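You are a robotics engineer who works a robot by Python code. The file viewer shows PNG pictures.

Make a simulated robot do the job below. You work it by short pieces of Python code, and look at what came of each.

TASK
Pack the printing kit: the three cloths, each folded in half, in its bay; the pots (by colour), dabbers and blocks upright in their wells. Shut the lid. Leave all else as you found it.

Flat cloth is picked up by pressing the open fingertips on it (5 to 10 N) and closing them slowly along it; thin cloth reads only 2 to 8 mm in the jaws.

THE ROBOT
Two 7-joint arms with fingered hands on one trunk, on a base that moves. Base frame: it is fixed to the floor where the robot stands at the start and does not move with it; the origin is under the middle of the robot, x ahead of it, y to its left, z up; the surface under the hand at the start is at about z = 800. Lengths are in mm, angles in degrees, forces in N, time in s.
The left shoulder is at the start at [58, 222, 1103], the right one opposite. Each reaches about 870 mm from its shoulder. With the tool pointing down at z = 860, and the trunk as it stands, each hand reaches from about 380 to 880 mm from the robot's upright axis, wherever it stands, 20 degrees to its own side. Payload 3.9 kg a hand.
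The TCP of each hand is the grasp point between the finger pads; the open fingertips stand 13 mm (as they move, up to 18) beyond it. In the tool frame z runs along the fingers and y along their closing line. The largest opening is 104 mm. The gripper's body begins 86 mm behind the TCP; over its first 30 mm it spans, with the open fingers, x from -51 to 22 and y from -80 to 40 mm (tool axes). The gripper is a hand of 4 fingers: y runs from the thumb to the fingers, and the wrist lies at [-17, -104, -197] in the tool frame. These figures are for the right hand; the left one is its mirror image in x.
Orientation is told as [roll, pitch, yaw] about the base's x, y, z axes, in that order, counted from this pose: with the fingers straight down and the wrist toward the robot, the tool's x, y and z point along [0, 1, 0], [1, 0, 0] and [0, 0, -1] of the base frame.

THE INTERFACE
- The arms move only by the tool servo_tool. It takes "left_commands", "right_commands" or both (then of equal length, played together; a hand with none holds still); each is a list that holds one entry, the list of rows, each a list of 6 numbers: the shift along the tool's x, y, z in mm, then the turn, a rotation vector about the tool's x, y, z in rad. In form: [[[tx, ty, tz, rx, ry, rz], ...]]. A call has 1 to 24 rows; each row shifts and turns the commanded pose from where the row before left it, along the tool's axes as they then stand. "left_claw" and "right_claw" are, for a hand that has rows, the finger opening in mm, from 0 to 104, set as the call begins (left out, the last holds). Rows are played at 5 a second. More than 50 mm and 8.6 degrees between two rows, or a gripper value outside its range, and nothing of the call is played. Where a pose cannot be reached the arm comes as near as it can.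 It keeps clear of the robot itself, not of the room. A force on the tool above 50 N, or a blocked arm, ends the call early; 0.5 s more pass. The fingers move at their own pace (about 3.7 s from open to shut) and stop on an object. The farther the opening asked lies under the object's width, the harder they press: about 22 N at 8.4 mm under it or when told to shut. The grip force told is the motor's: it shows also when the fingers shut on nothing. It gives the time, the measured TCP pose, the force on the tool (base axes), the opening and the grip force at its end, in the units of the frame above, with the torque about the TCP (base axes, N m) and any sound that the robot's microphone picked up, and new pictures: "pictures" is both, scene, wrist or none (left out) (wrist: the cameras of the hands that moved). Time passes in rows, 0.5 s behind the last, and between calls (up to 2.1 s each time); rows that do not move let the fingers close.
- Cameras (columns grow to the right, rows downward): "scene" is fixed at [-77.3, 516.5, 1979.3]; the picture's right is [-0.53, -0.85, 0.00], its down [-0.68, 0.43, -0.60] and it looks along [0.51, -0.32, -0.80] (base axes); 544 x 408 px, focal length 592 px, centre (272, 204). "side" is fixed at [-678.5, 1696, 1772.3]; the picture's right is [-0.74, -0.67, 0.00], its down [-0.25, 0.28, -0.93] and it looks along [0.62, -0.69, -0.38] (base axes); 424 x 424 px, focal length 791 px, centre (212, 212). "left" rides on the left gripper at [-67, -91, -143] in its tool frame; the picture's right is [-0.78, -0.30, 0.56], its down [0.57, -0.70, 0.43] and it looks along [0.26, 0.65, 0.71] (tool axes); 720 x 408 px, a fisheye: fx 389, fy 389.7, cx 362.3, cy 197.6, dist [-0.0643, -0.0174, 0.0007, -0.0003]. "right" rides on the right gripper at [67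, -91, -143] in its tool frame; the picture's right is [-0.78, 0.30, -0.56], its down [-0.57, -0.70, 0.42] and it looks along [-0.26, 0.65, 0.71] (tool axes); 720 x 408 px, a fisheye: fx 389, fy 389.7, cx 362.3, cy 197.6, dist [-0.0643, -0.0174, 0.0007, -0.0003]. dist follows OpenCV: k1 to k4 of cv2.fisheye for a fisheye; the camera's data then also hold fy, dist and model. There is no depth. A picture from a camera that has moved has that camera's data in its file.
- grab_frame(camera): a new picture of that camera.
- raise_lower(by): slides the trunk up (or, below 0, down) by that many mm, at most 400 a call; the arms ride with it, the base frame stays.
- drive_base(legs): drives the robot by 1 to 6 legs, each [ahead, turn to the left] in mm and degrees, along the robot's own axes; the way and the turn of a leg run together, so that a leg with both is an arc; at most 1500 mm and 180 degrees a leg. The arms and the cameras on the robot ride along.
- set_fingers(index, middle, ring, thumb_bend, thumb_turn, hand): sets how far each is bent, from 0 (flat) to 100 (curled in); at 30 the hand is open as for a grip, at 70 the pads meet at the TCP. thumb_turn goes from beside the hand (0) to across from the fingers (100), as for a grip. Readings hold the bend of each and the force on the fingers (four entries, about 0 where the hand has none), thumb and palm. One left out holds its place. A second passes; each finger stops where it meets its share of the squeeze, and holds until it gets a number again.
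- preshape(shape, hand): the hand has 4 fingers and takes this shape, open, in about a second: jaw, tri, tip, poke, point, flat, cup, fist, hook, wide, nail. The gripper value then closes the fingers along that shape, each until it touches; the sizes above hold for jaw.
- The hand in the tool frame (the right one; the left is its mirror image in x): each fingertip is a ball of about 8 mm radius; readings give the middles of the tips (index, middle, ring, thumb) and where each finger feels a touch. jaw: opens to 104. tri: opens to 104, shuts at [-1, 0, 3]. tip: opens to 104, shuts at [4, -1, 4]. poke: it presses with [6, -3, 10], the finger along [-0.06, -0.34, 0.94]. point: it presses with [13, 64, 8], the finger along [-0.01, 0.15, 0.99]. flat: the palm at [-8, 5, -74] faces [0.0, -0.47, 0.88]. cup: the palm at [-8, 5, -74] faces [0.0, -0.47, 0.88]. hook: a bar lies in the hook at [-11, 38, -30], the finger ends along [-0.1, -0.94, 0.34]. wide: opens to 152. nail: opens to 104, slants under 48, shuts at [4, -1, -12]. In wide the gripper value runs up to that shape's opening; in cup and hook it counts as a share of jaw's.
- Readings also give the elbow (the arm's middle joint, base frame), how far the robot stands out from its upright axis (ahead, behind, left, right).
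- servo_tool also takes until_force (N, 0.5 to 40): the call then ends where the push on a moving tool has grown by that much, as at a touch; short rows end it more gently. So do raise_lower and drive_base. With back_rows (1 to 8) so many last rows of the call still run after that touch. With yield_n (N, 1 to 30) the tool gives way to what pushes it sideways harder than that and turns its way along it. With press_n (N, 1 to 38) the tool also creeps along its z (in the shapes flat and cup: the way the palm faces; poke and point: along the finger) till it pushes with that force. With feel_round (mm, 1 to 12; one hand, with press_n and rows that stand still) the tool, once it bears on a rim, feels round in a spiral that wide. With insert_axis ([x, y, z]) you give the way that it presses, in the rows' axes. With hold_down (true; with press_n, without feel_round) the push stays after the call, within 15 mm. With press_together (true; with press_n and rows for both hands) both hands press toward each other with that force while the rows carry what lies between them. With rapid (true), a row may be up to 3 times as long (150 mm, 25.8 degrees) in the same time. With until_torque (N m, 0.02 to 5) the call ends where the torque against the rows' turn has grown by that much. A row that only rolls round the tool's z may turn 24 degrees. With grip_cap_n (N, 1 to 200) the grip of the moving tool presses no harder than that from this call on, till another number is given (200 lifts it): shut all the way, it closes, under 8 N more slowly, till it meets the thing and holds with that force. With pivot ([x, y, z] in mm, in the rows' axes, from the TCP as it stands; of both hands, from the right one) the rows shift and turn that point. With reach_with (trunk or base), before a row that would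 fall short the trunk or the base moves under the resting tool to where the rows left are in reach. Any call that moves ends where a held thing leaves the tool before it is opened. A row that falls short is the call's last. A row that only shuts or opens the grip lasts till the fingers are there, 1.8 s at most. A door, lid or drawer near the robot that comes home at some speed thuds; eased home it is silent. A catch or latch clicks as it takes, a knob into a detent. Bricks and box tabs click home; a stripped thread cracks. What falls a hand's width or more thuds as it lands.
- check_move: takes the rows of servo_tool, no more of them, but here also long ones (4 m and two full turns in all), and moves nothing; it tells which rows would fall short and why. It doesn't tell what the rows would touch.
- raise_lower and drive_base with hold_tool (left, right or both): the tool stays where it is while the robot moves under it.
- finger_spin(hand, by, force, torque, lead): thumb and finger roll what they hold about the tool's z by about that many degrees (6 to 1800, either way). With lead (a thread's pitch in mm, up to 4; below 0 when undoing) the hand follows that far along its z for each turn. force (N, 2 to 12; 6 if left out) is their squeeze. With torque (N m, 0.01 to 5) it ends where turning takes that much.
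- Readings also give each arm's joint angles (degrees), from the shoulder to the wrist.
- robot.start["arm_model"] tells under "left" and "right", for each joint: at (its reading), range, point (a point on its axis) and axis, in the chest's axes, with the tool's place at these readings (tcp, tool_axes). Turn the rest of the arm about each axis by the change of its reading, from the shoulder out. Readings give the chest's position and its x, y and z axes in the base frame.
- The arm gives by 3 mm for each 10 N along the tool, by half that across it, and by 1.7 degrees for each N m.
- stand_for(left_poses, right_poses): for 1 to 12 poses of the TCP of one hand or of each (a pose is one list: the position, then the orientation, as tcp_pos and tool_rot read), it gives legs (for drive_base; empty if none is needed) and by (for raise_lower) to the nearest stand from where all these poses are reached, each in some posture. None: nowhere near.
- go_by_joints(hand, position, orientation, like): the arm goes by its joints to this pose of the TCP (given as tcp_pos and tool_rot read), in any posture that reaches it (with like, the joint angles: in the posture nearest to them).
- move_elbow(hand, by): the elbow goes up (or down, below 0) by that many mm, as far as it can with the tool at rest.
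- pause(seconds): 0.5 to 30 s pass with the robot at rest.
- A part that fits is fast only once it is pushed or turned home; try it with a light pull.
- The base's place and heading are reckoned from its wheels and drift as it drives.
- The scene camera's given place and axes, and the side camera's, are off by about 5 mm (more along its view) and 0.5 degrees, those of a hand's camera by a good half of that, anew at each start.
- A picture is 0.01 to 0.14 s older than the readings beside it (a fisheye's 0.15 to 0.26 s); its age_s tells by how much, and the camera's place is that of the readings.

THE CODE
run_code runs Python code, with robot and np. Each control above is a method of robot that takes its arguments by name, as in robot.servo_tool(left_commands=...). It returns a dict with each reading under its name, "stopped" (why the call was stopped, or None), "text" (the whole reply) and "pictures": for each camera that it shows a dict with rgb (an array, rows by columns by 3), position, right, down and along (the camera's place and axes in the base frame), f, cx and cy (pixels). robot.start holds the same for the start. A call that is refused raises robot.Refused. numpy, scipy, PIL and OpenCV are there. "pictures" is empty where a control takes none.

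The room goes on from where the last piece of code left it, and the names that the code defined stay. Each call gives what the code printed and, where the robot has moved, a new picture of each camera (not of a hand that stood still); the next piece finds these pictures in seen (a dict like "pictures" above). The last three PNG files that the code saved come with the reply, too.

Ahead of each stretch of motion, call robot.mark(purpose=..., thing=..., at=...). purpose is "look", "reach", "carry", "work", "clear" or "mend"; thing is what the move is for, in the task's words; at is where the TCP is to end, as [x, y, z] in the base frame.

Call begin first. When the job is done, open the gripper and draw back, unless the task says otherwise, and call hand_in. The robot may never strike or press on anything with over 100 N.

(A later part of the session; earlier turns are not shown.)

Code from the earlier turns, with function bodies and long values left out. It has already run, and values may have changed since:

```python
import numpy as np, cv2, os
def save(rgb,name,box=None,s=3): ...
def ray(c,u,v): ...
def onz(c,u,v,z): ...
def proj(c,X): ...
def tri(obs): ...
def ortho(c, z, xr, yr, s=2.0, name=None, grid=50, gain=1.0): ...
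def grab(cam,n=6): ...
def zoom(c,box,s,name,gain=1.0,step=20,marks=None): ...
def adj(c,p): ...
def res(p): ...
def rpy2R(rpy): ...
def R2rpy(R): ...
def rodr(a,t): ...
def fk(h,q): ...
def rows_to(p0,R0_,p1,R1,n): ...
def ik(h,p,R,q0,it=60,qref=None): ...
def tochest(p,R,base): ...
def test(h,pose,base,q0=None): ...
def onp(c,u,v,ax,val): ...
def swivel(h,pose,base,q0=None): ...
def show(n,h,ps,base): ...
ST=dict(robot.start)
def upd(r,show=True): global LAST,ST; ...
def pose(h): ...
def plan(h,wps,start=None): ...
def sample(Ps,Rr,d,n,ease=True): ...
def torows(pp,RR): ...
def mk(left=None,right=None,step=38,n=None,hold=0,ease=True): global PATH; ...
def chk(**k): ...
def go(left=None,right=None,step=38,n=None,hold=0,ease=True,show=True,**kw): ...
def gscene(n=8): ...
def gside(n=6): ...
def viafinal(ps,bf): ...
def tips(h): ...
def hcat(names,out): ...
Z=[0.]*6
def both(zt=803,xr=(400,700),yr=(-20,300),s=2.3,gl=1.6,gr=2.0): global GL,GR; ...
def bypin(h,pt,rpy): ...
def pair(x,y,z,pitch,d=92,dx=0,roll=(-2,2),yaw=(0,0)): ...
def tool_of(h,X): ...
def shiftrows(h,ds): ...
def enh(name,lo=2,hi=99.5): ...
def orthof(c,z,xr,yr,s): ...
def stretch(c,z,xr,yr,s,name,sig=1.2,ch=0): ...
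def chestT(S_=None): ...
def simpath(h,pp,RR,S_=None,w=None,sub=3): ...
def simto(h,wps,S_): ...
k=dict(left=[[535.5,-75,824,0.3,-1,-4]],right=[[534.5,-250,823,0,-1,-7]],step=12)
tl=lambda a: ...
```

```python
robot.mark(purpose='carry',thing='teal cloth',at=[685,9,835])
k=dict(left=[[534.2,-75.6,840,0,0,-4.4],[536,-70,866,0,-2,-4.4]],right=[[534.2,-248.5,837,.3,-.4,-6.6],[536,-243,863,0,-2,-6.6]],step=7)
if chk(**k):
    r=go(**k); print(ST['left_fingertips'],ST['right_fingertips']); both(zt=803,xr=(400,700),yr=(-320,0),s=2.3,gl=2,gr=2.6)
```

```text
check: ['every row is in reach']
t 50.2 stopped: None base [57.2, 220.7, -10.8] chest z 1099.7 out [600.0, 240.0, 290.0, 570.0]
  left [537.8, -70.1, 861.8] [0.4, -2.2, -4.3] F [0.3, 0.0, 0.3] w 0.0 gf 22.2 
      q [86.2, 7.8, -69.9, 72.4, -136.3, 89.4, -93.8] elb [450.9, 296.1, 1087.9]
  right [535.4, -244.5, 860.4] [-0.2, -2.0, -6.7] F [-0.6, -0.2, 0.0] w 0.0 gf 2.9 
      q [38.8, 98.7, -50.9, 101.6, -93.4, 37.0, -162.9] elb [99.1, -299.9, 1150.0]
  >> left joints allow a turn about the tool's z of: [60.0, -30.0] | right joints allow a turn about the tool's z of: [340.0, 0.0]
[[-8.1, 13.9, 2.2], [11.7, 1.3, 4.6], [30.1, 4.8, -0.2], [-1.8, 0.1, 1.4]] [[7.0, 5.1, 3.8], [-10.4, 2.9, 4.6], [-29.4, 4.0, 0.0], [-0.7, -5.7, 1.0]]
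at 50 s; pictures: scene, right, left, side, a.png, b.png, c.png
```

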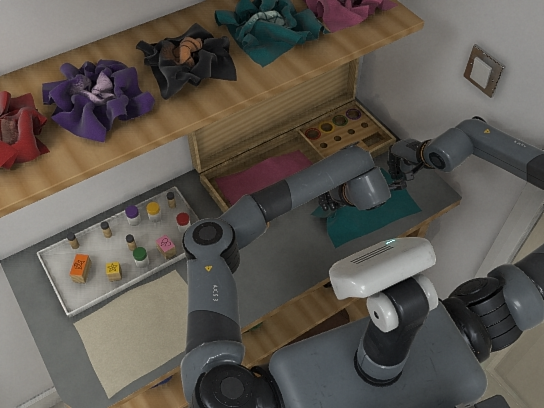

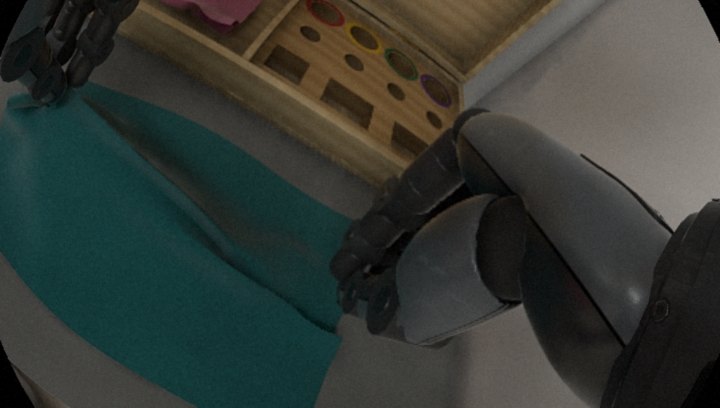

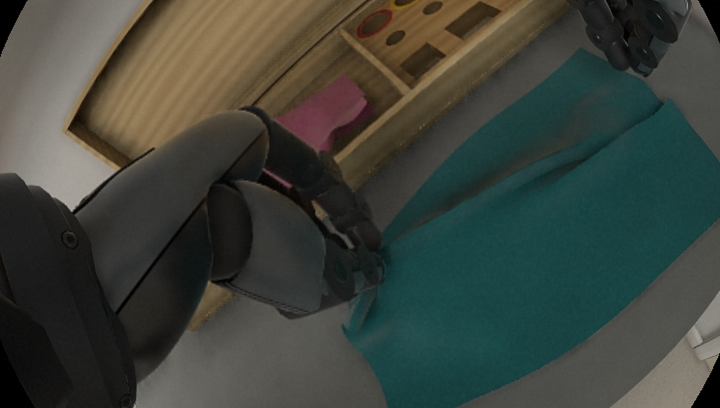

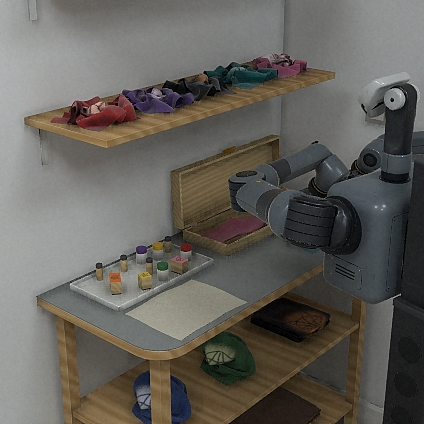

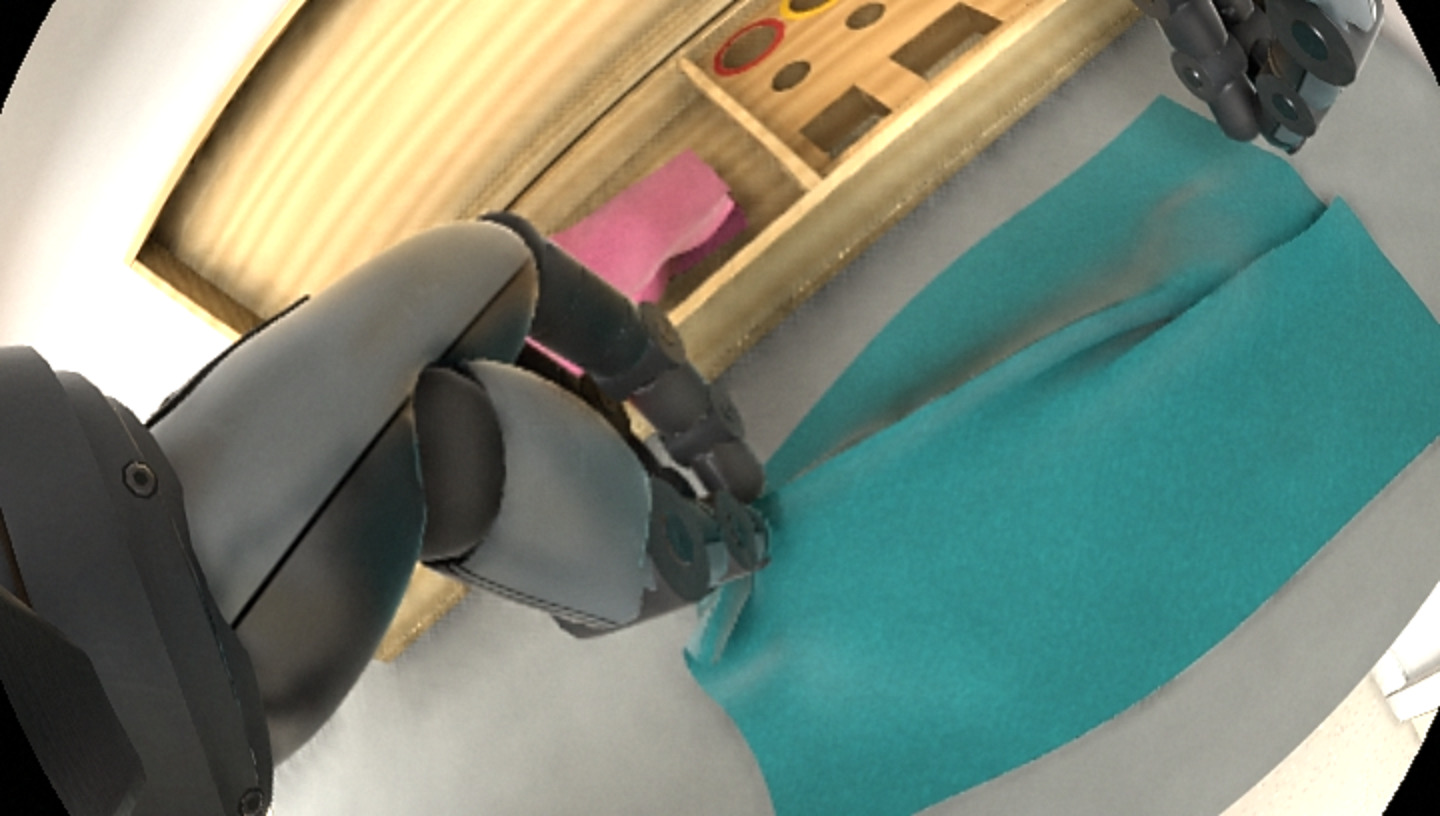

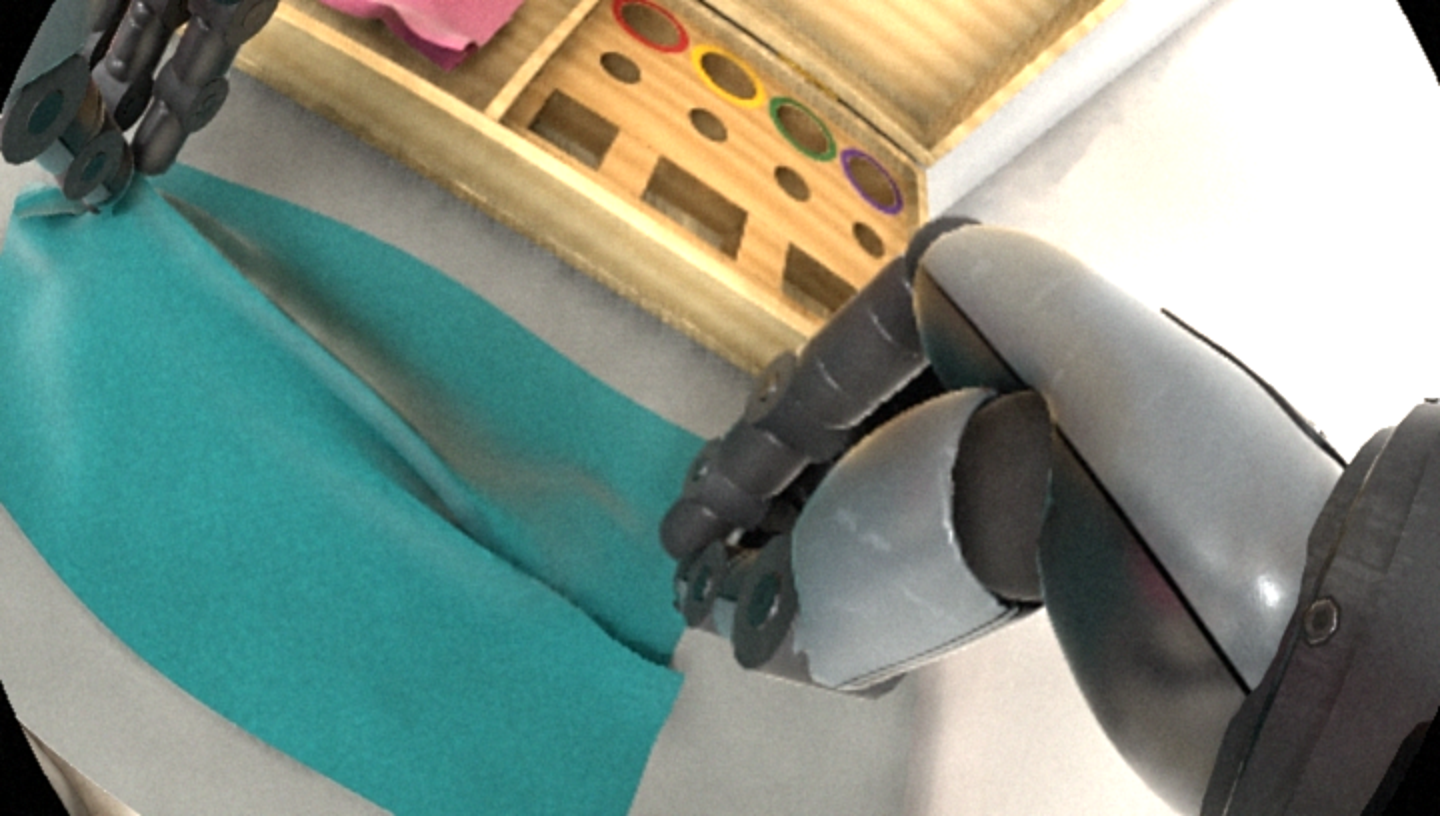

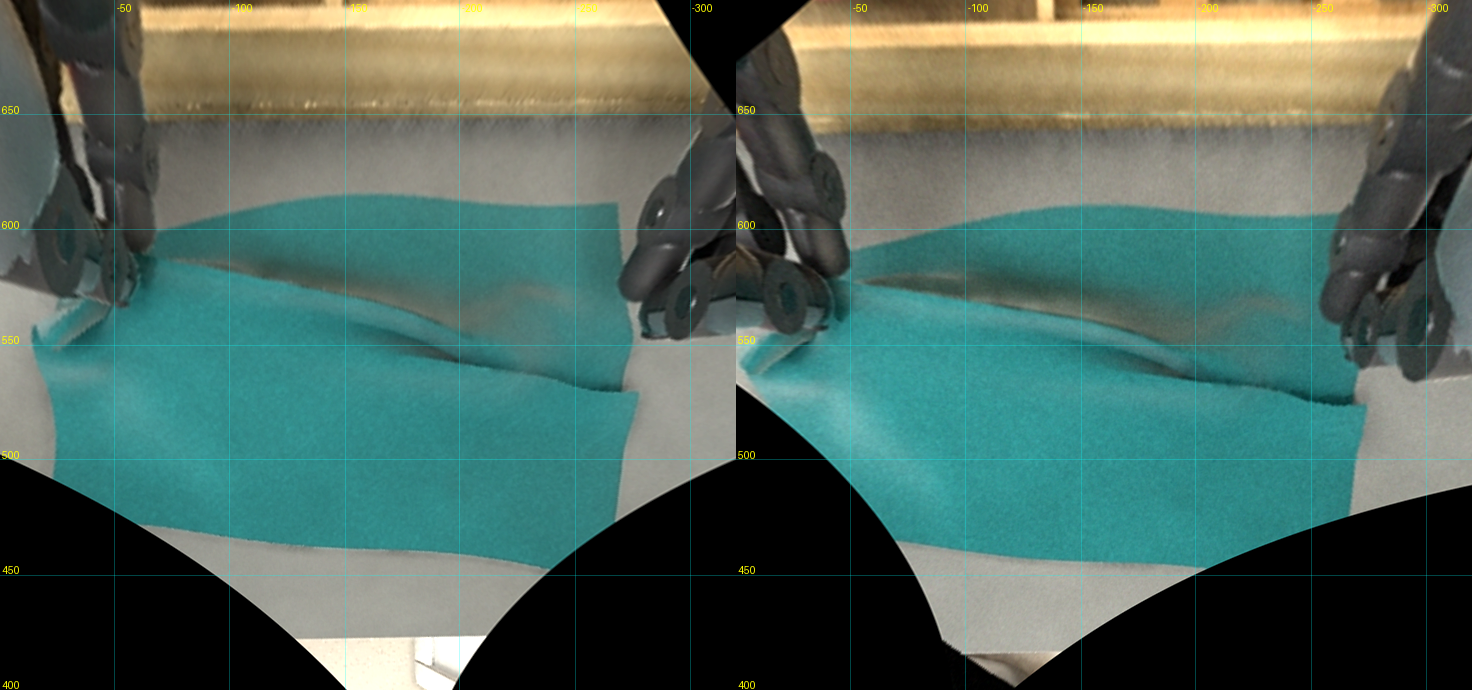

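```python
robot.mark(purpose='mend',thing='teal cloth',at=[530,-240,816])
k=dict(right=[[531,-241,845,0,-.6,-6],[530,-240,826,0,-.4,-6]],step=9)
if chk(**k):
    r=go(**k,right_claw=22,show=False)
    r=upd(robot.servo_tool(right_commands=[[Z]*8],press_n=5),False)
    print(ST['right_tcp_pos'],ST['right_torque'],ST['right_wrist_force'],ST['right_fingertips'])
    r=upd(robot.servo_tool(right_commands=[[Z]*7],right_claw=48,press_n=5))
    print(ST['right_torque'],ST['right_fingertips'])
    both(zt=803,xr=(400,700),yr=(-320,0),s=2.3,gl=2,gr=2.6)
```

```text
check: ['every row is in reach']
[531.0, -239.9, 814.7] [0.01, 0.08, 0.0] [-0.8, -0.2, 5.9] [[8.2, 19.0, 4.9], [-10.9, 20.0, 3.8], [-31.1, 18.5, 0.4], [0.3, -20.2, 2.6]]
t 56.1 stopped: None base [57.1, 220.7, -10.8] chest z 1099.9 out [620.0, 240.0, 290.0, 570.0]
  left [537.2, -69.6, 862.4] [0.4, -2.3, -4.3] F [0.0, -0.1, 0.0] w 0.0 gf 22.1 
      q [86.2, 7.8, -69.9, 72.4, -136.3, 89.4, -93.8] elb [451.0, 295.0, 1088.1]
  right [531.2, -239.4, 814.9] [0.1, -0.7, -6.2] F [-0.6, 0.1, 6.8] w 50.1 gf 0.0 
      q [36.5, 94.5, -52.8, 99.9, -97.7, 34.6, -161.6] elb [108.0, -302.1, 1129.2]
  >> right joints allow a turn about the tool's z of: [30.0, 0.0]
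[0.03, -0.05, 0.01] [[9.8, 33.9, 4.7], [-10.3, 32.5, 4.2], [-31.5, 31.8, -0.2], [-0.2, -35.2, 2.2]]
at 56 s; pictures: scene, right, side, a.png, b.png, c.png
```

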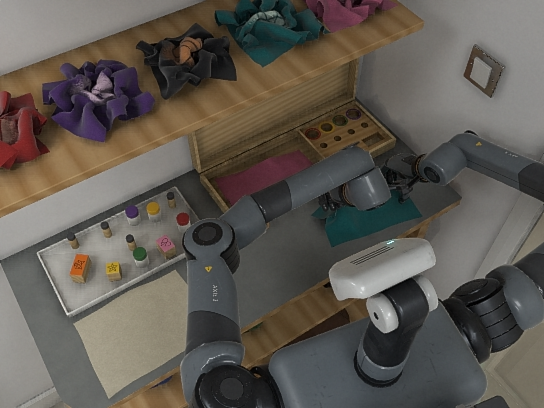

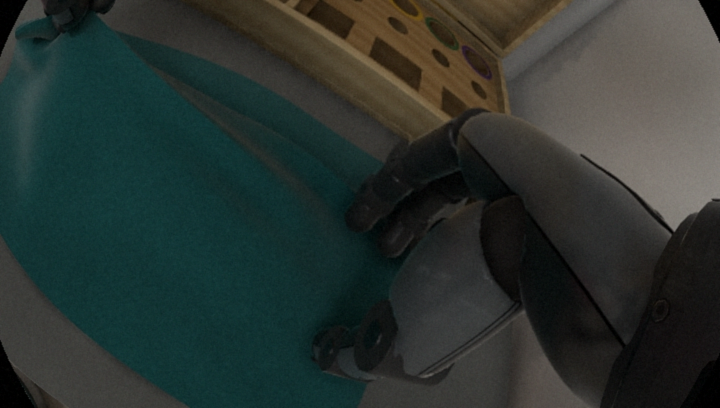

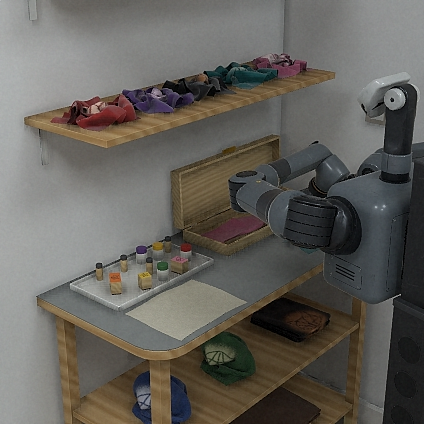

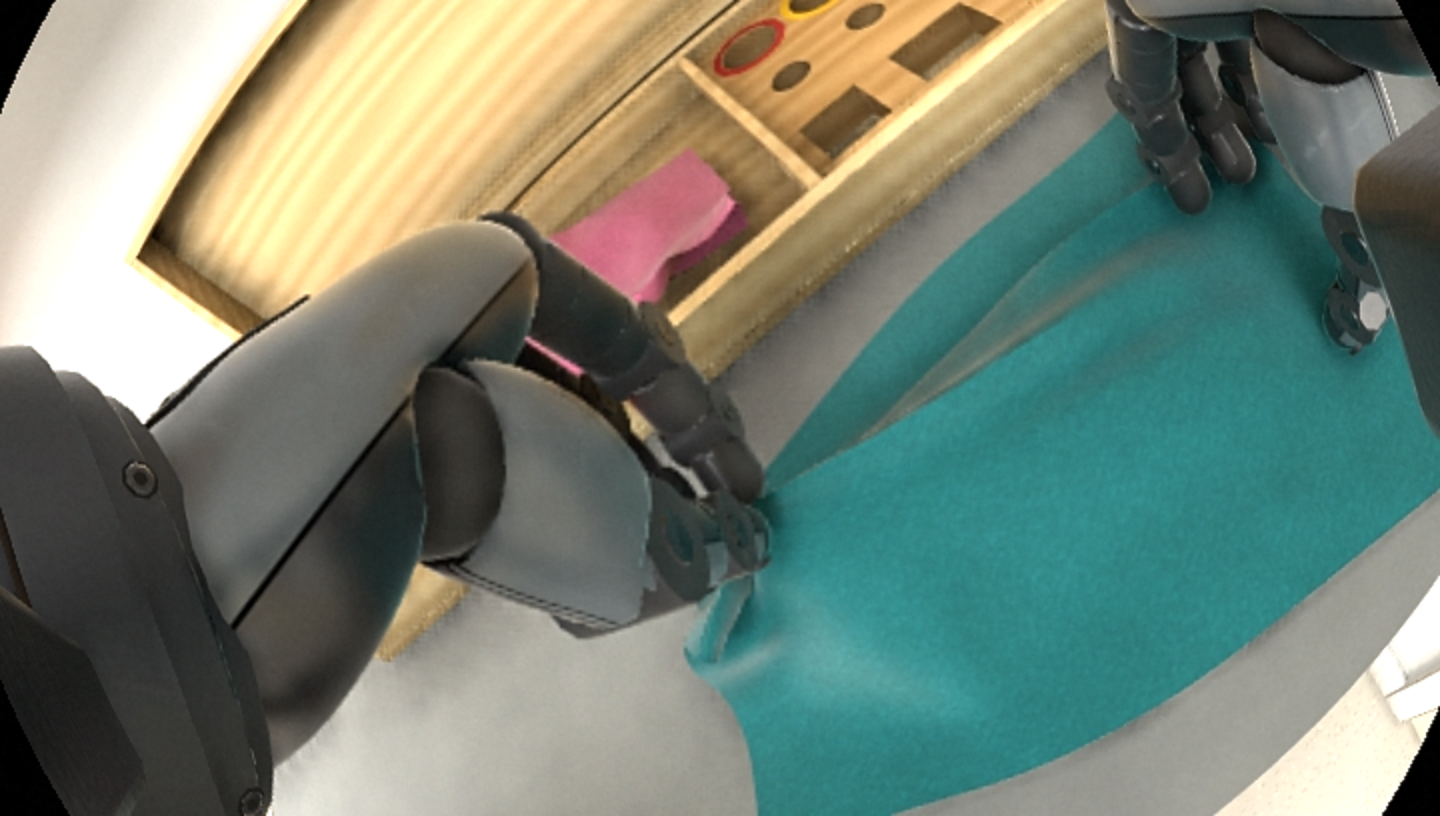

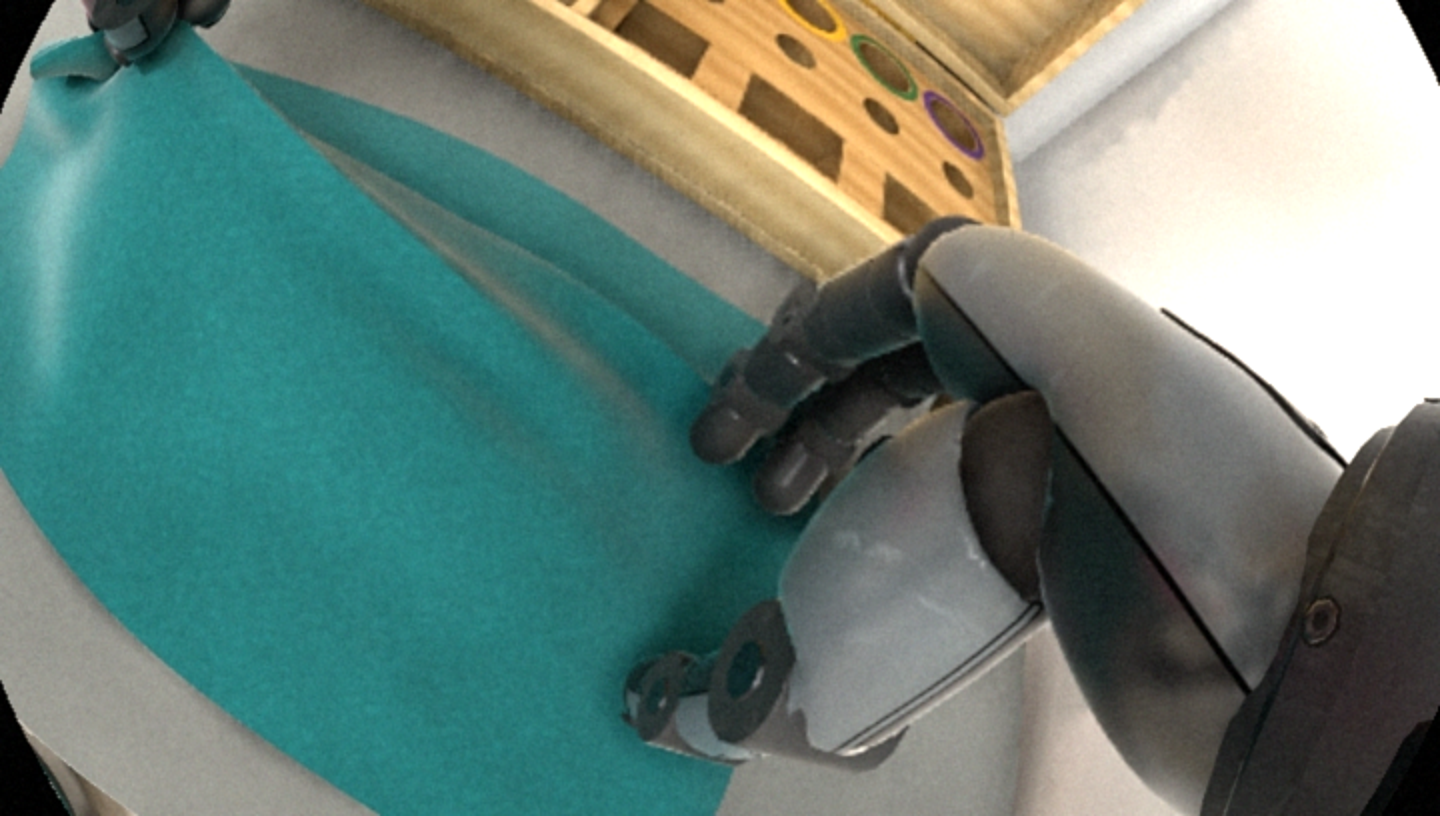

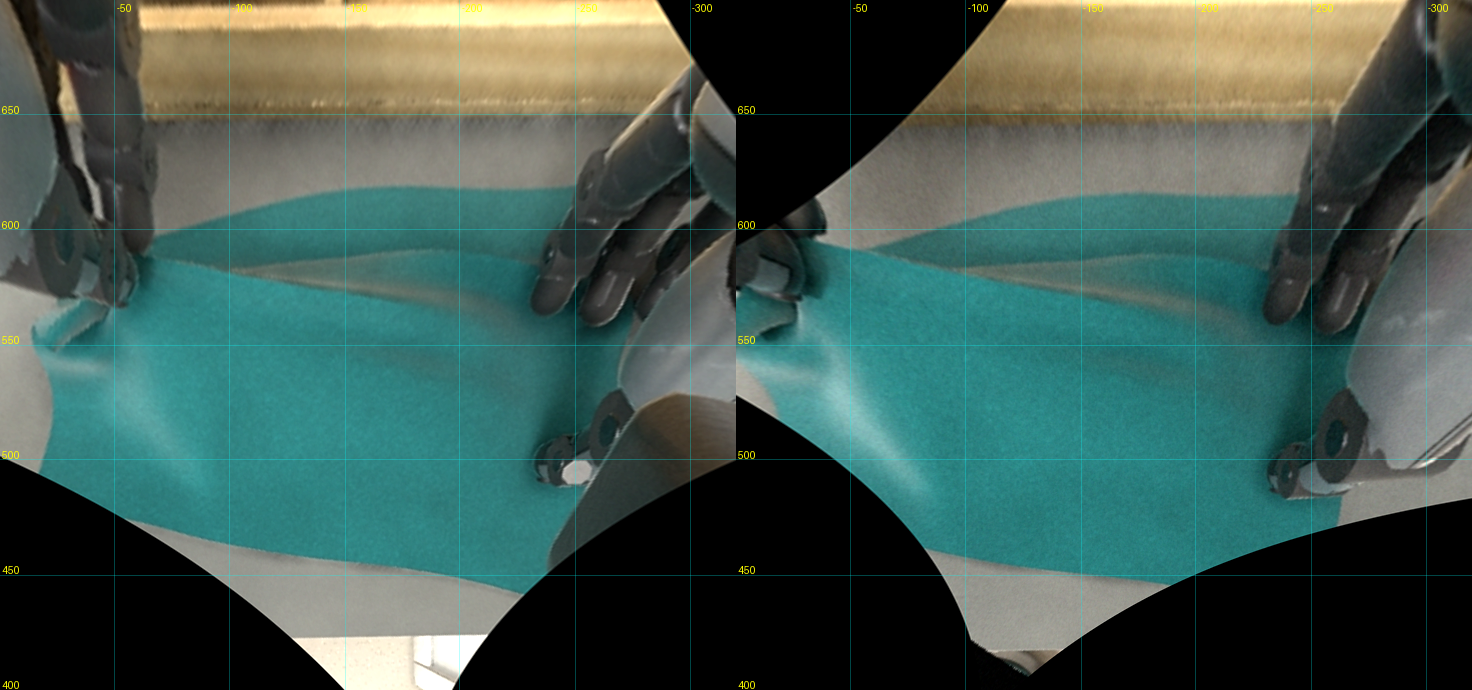

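```python
r=upd(robot.servo_tool(right_commands=[[Z]*12],right_claw=0,press_n=7.5))
print(ST['right_torque'],ST['right_fingertips'],ST['right_finger forces'])
both(zt=803,xr=(400,700),yr=(-320,0),s=2.3,gl=2,gr=2.6)
```

```text
t 63.6 stopped: None base [57.2, 220.7, -10.8] chest z 1099.8 out [620.0, 240.0, 290.0, 570.0]
  left [537.5, -69.5, 862.3] [0.4, -2.2, -4.3] F [0.2, 0.1, 0.2] w 0.0 gf 21.7 
      q [86.2, 7.8, -69.9, 72.4, -136.3, 89.4, -93.8] elb [451.0, 295.9, 1088.0]
  right [531.6, -239.1, 814.8] [0.1, -0.4, -6.2] F [0.6, -0.5, 6.4] w 48.4 gf 0.0 
      q [36.6, 94.3, -52.8, 99.8, -97.7, 35.1, -161.6] elb [109.1, -302.1, 1129.0]
  >> right joints allow a turn about the tool's z of: [30.0, 0.0]
[0.02, -0.07, -0.01] [[9.7, 31.1, 4.4], [-10.3, 32.5, 4.2], [-31.5, 31.8, -0.2], [0.5, -32.8, 2.5]] [0.0, 0.0, 0.0, 0.1, 0.1, 0.0]
at 64 s; pictures: scene, side, a.png, b.png, c.png
```

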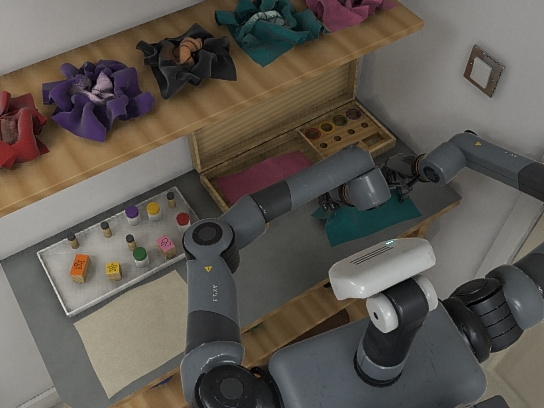

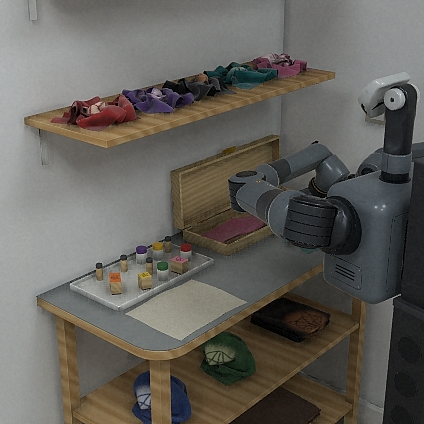

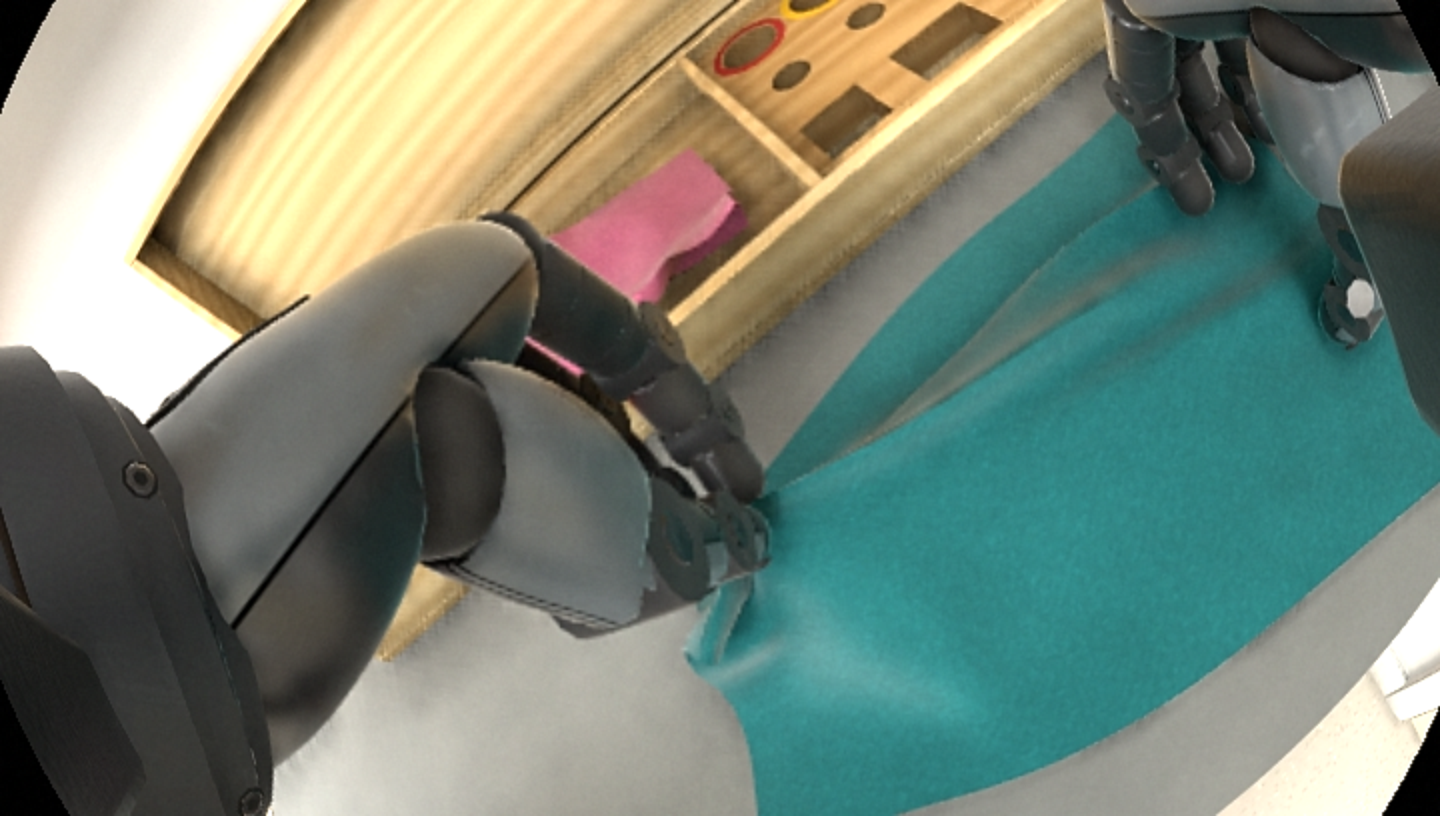

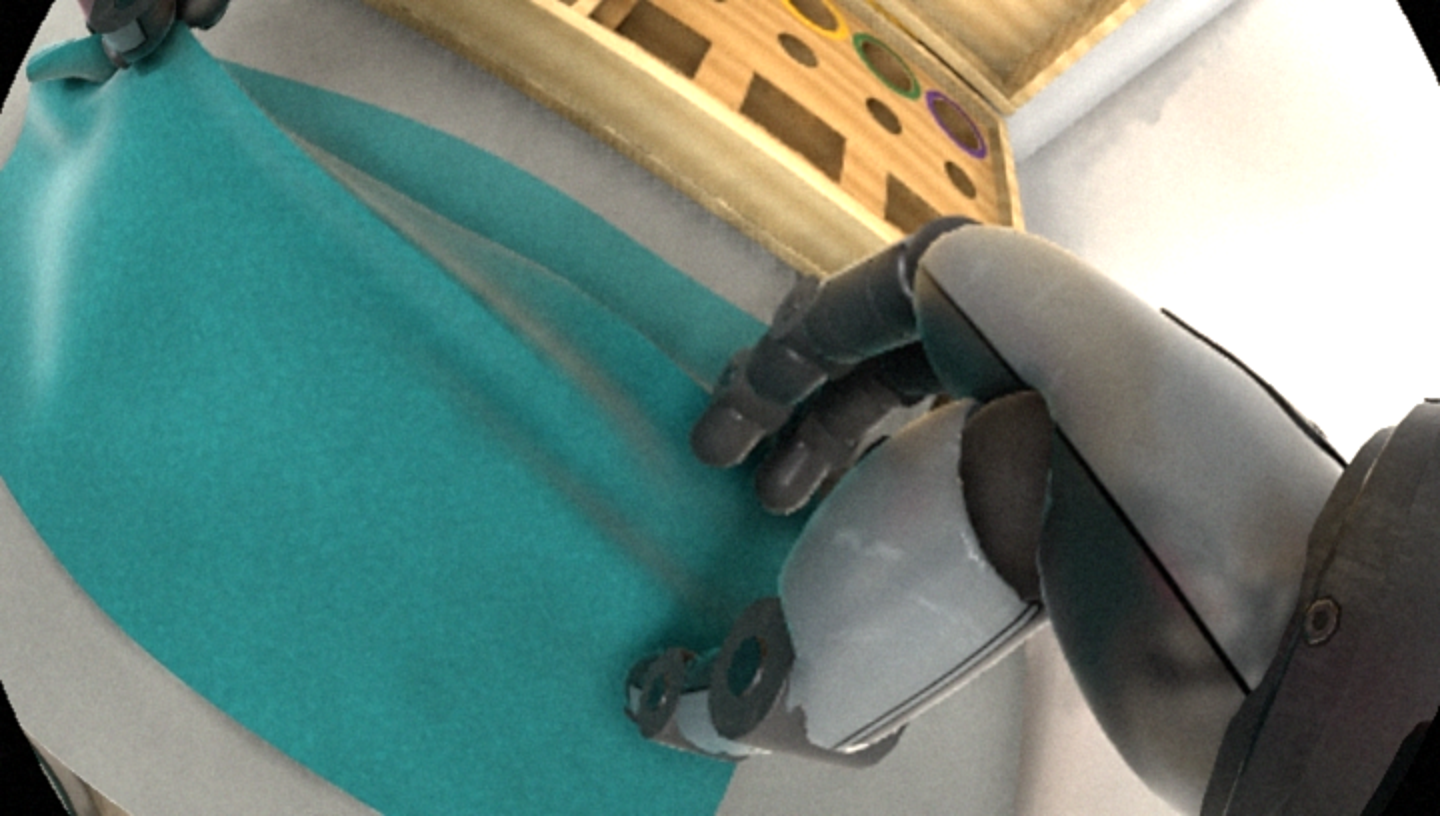

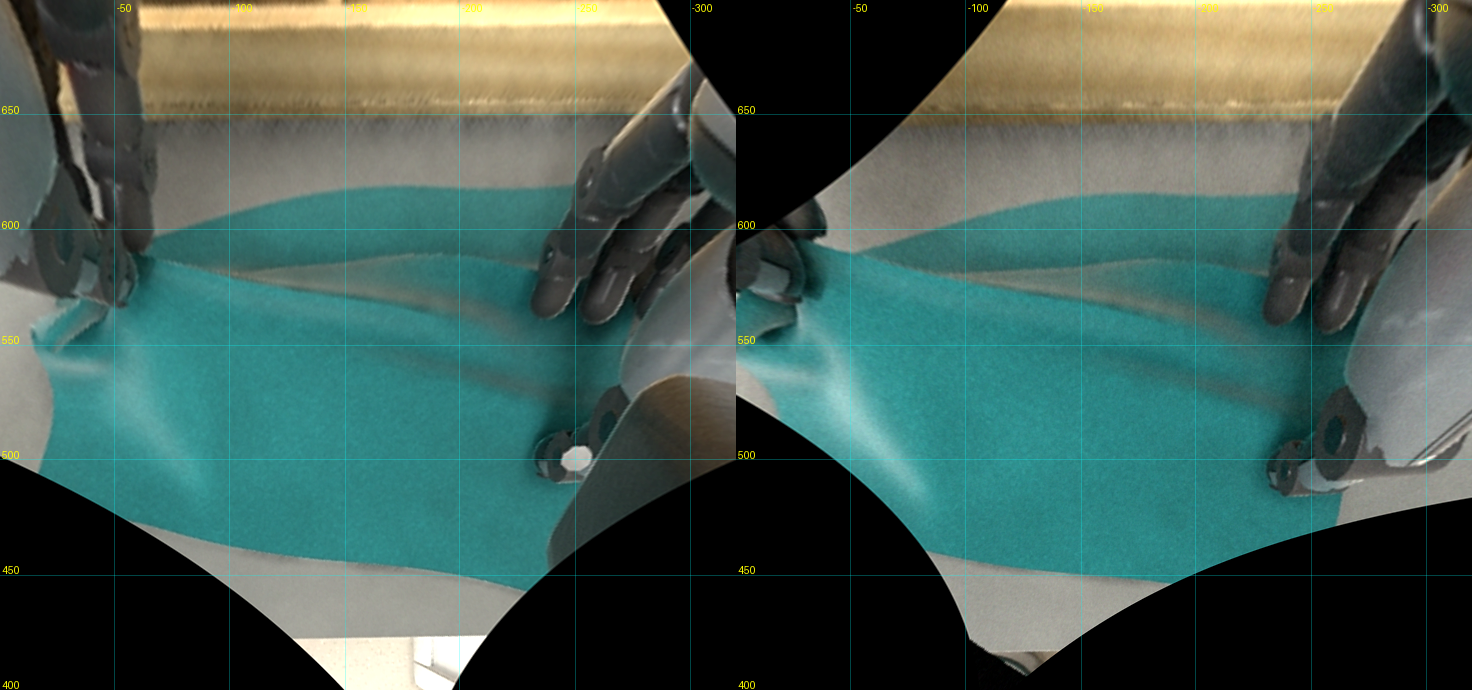

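```python
print(LAST['text'])
```

```text
time_s: 63.6
left_tcp_pos: [537.5, -69.5, 862.3]
left_tool_rot: [0.4, -2.2, -4.3]
left_wrist_force: [0.2, 0.1, 0.2]
left_mean force: [0.08, 0.0, 0.04]
left_torque: [-0.01, 0.05, -0.01]
left_grip_width: 0.0
left_gripper_force: 21.7
left_shape: jaw
left_bend: [67.0, 72.0, 71.0, 70.0, 100.0]
left_finger forces: [0.0, 0.0, 0.1, 0.0, 0.0, 0.0]
left_fingertips: [[-8.1, 13.9, 2.2], [11.7, 1.3, 4.6], [30.1, 4.8, -0.2], [-1.8, 0.1, 1.4]]
left_joint angles: [86.2, 7.8, -69.9, 72.4, -136.3, 89.4, -93.8]
left_elbow: [451.0, 295.9, 1088.0]
right_tcp_pos: [531.6, -239.1, 814.8]
right_tool_rot: [0.1, -0.4, -6.2]
right_wrist_force: [0.6, -0.5, 6.4]
right_mean force: [0.65, -0.23, 7.53]
right_torque: [0.02, -0.07, -0.01]
right_grip_width: 48.4
right_gripper_force: 0.0
right_shape: jaw
right_bend: [52.0, 52.0, 52.0, 52.0, 100.0]
right_finger forces: [0.0, 0.0, 0.0, 0.1, 0.1, 0.0]
right_fingertips: [[9.7, 31.1, 4.4], [-10.3, 32.5, 4.2], [-31.5, 31.8, -0.2], [0.5, -32.8, 2.5]]
right_joint angles: [36.6, 94.3, -52.8, 99.8, -97.7, 35.1, -161.6]
right_elbow: [109.1, -302.1, 1129.0]
right joints allow a turn about the tool's z of: [30.0, 0.0]
trunk travel left (down, up): [-552.0, 388.0]
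robot x, y, heading: [57.2, 220.7, -10.8]
stands out: [620.0, 240.0, 290.0, 570.0]
chest position: [58.2, 220.9, 1099.8]
chest axes: [[0.9817, -0.1904, 0.0004], [0.1904, 0.9817, -0.0003], [-0.0004, 0.0004, 1.0]]
at 64 s; pictures: none, as the robot has not moved
```

```python
r=upd(robot.servo_tool(right_commands=[[Z]*10],right_claw=0,press_n=6.5))
print(ST['right_torque'],ST['right_fingertips'],ST['right_finger forces'],ST['right_bend'])
both(zt=803,xr=(400,700),yr=(-320,0),s=2.3,gl=2,gr=2.6)
```

```text
t 65.9 stopped: None base [57.2, 220.7, -10.8] chest z 1099.9 out [620.0, 240.0, 290.0, 570.0]
  left [537.4, -69.4, 862.4] [0.4, -2.2, -4.3] F [0.2, 0.1, 0.0] w 0.0 gf 21.5 
      q [86.2, 7.8, -69.9, 72.4, -136.3, 89.4, -93.8] elb [451.0, 295.9, 1088.0]
  right [531.5, -239.3, 814.9] [0.0, -0.7, -6.2] F [0.0, 0.6, 6.9] w 48.3 gf 0.1 
      q [36.5, 94.5, -52.8, 99.9, -97.8, 34.7, -161.5] elb [108.0, -302.0, 1129.0]
  >> right joints allow a turn about the tool's z of: [30.0, 0.0]
[-0.05, -0.11, -0.01] [[9.7, 31.1, 4.4], [-10.3, 32.5, 4.2], [-31.5, 31.8, -0.2], [0.3, -34.3, 2.9]] [0.0, 0.0, 0.1, 0.0, 0.0, 0.0] [52.0, 51.0, 52.0, 51.0, 100.0]
at 66 s; pictures: scene, side, a.png, b.png, c.png
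```

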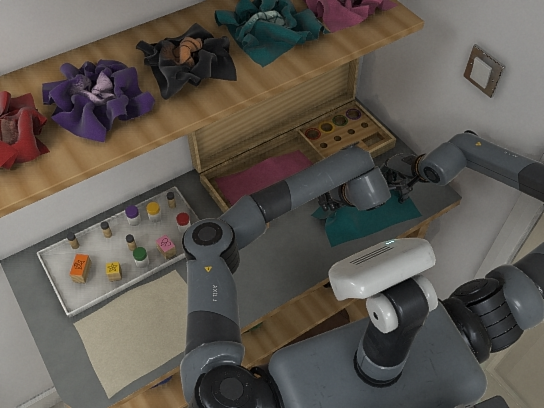

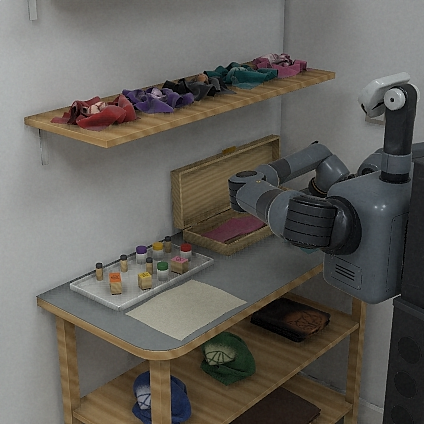

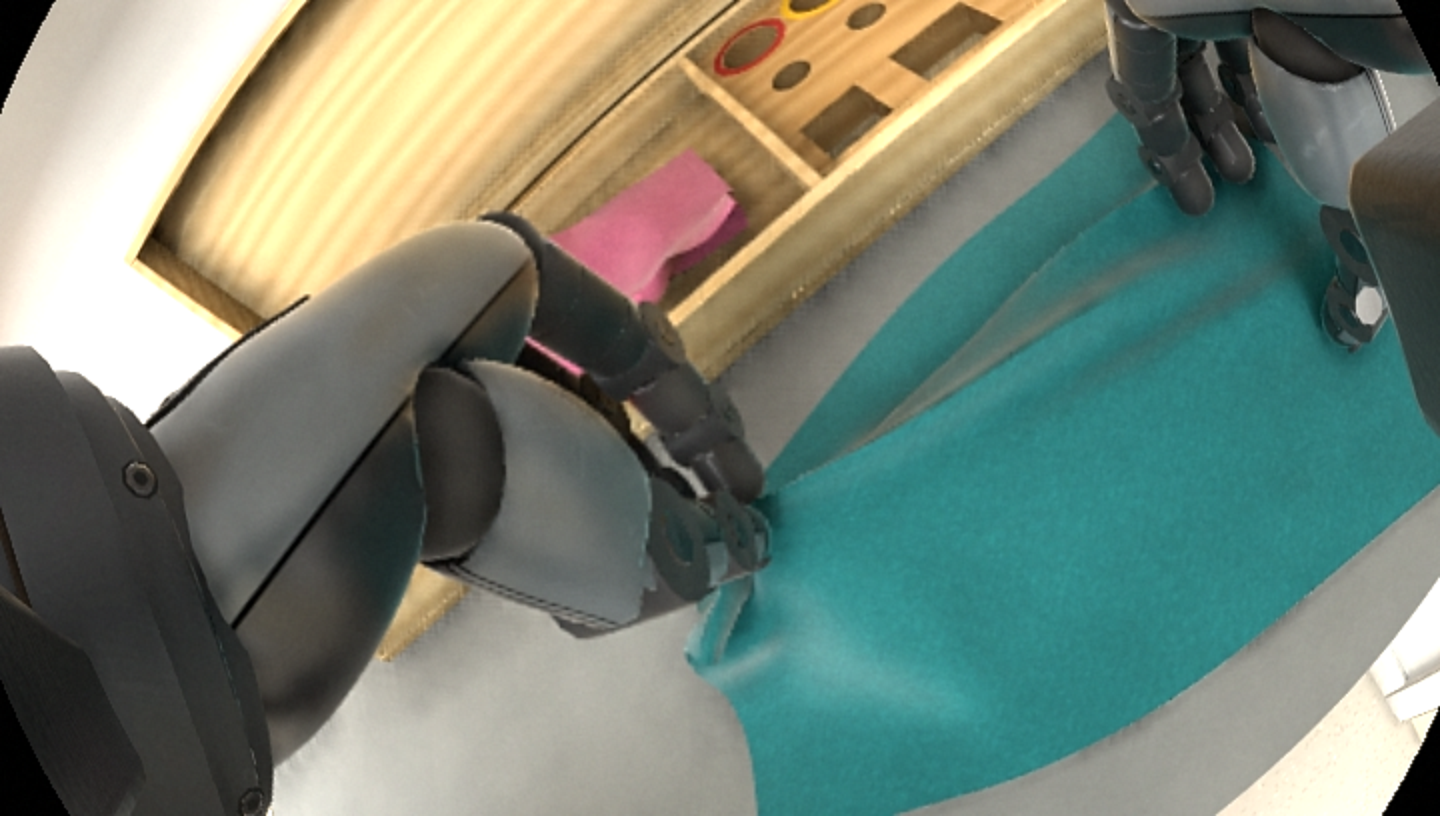

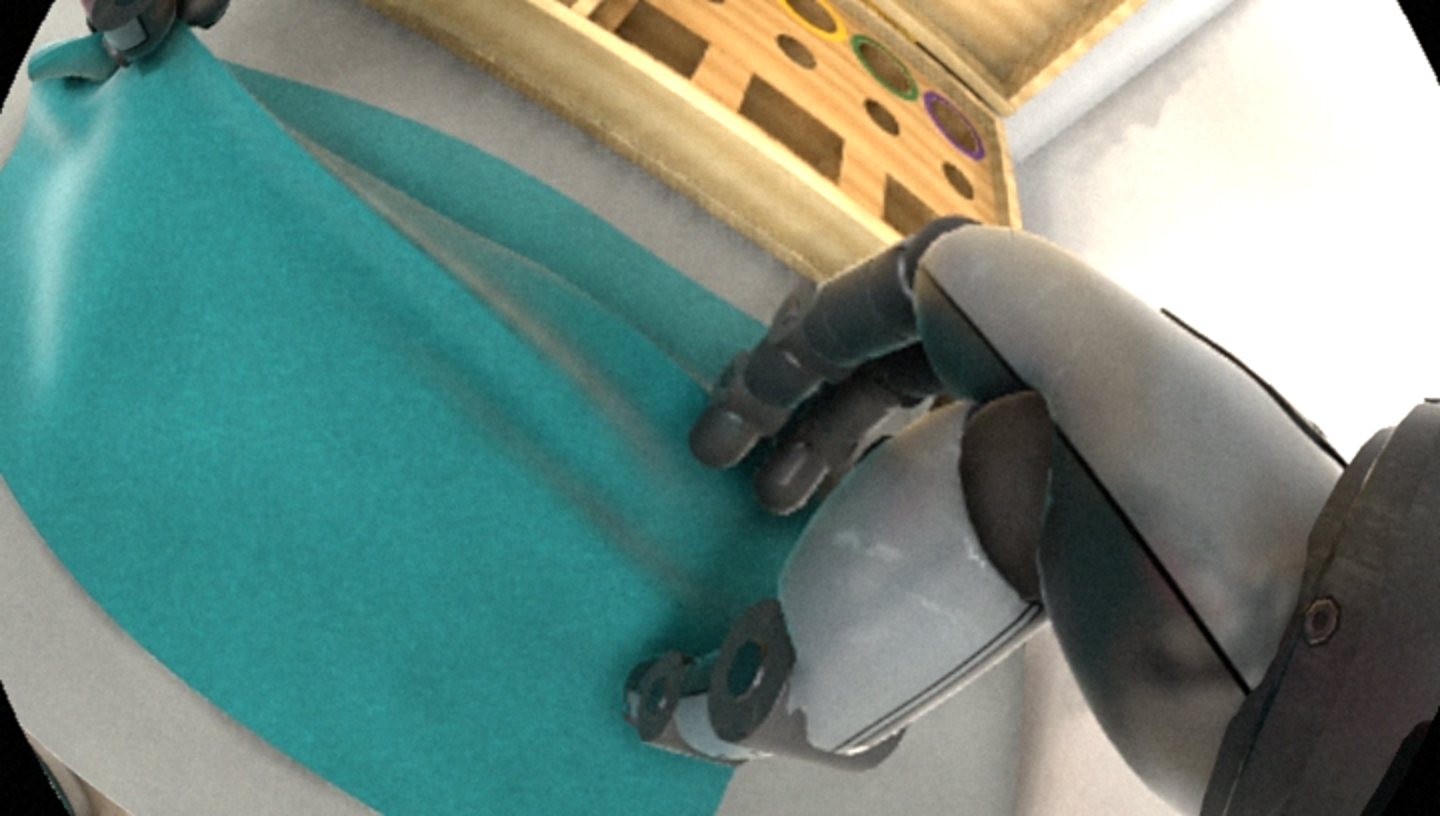

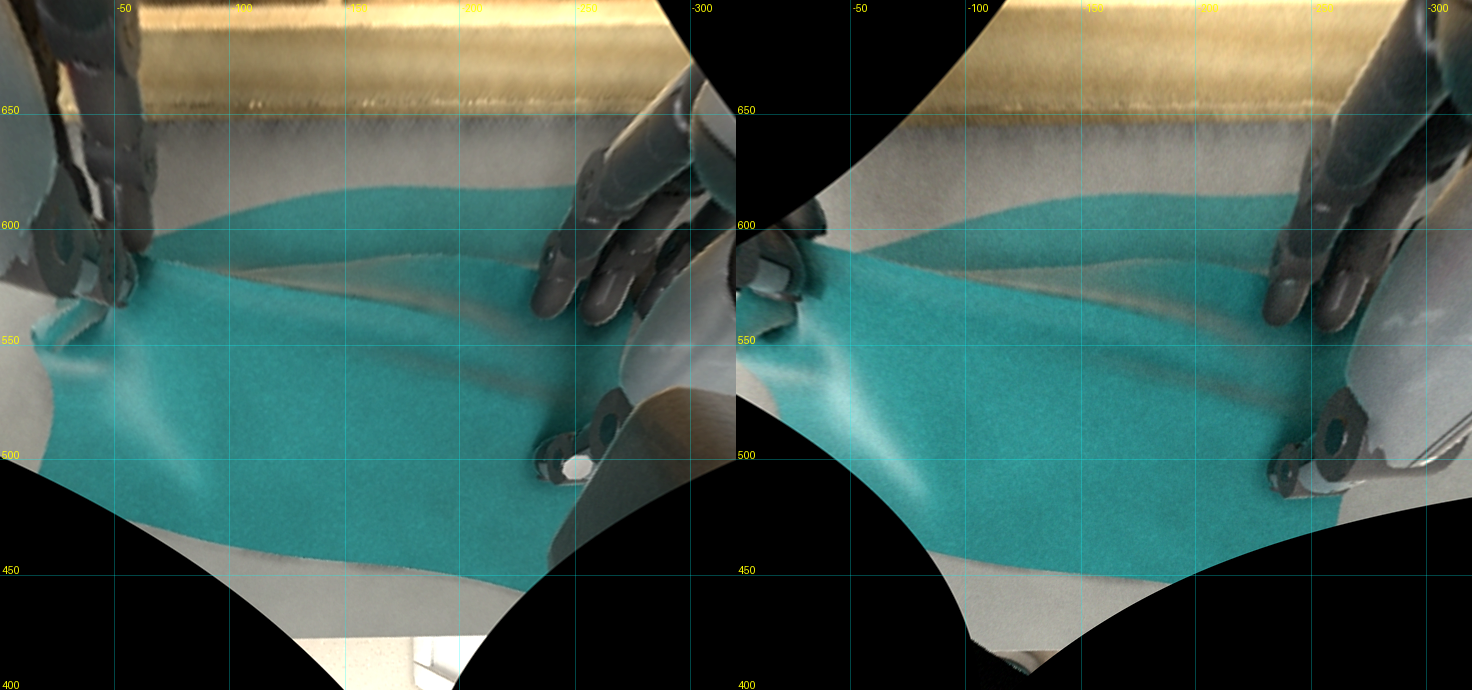

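```python
r=upd(robot.servo_tool(right_commands=[[Z]*2],right_claw=40,press_n=6.5))
print(ST['right_torque'],ST['right_fingertips'],ST['right_finger forces'],ST['right_bend'])
```

```text
t 71.5 stopped: None base [57.2, 220.7, -10.8] chest z 1099.9 out [620.0, 240.0, 290.0, 570.0]
  left [537.6, -69.5, 862.3] [0.4, -2.2, -4.3] F [0.0, 0.2, 0.2] w 0.0 gf 21.7 
      q [86.2, 7.8, -69.9, 72.4, -136.3, 89.4, -93.8] elb [451.0, 295.9, 1088.0]
  right [531.6, -239.4, 814.6] [0.0, -0.5, -6.2] F [1.4, 0.1, 5.8] w 48.8 gf 0.1 
      q [36.4, 94.4, -52.7, 99.9, -97.7, 34.9, -161.6] elb [108.0, -302.0, 1129.0]
  >> right joints allow a turn about the tool's z of: [30.0, 0.0]
[-0.02, 0.0, -0.01] [[10.4, 32.2, 2.4], [-10.3, 32.5, 4.2], [-31.5, 31.8, -0.2], [-0.1, -33.0, 2.7]] [0.0, 0.0, 0.0, 0.1, 0.0, 0.1] [52.0, 52.0, 52.0, 51.0, 100.0]
at 72 s; pictures: scene, side
```

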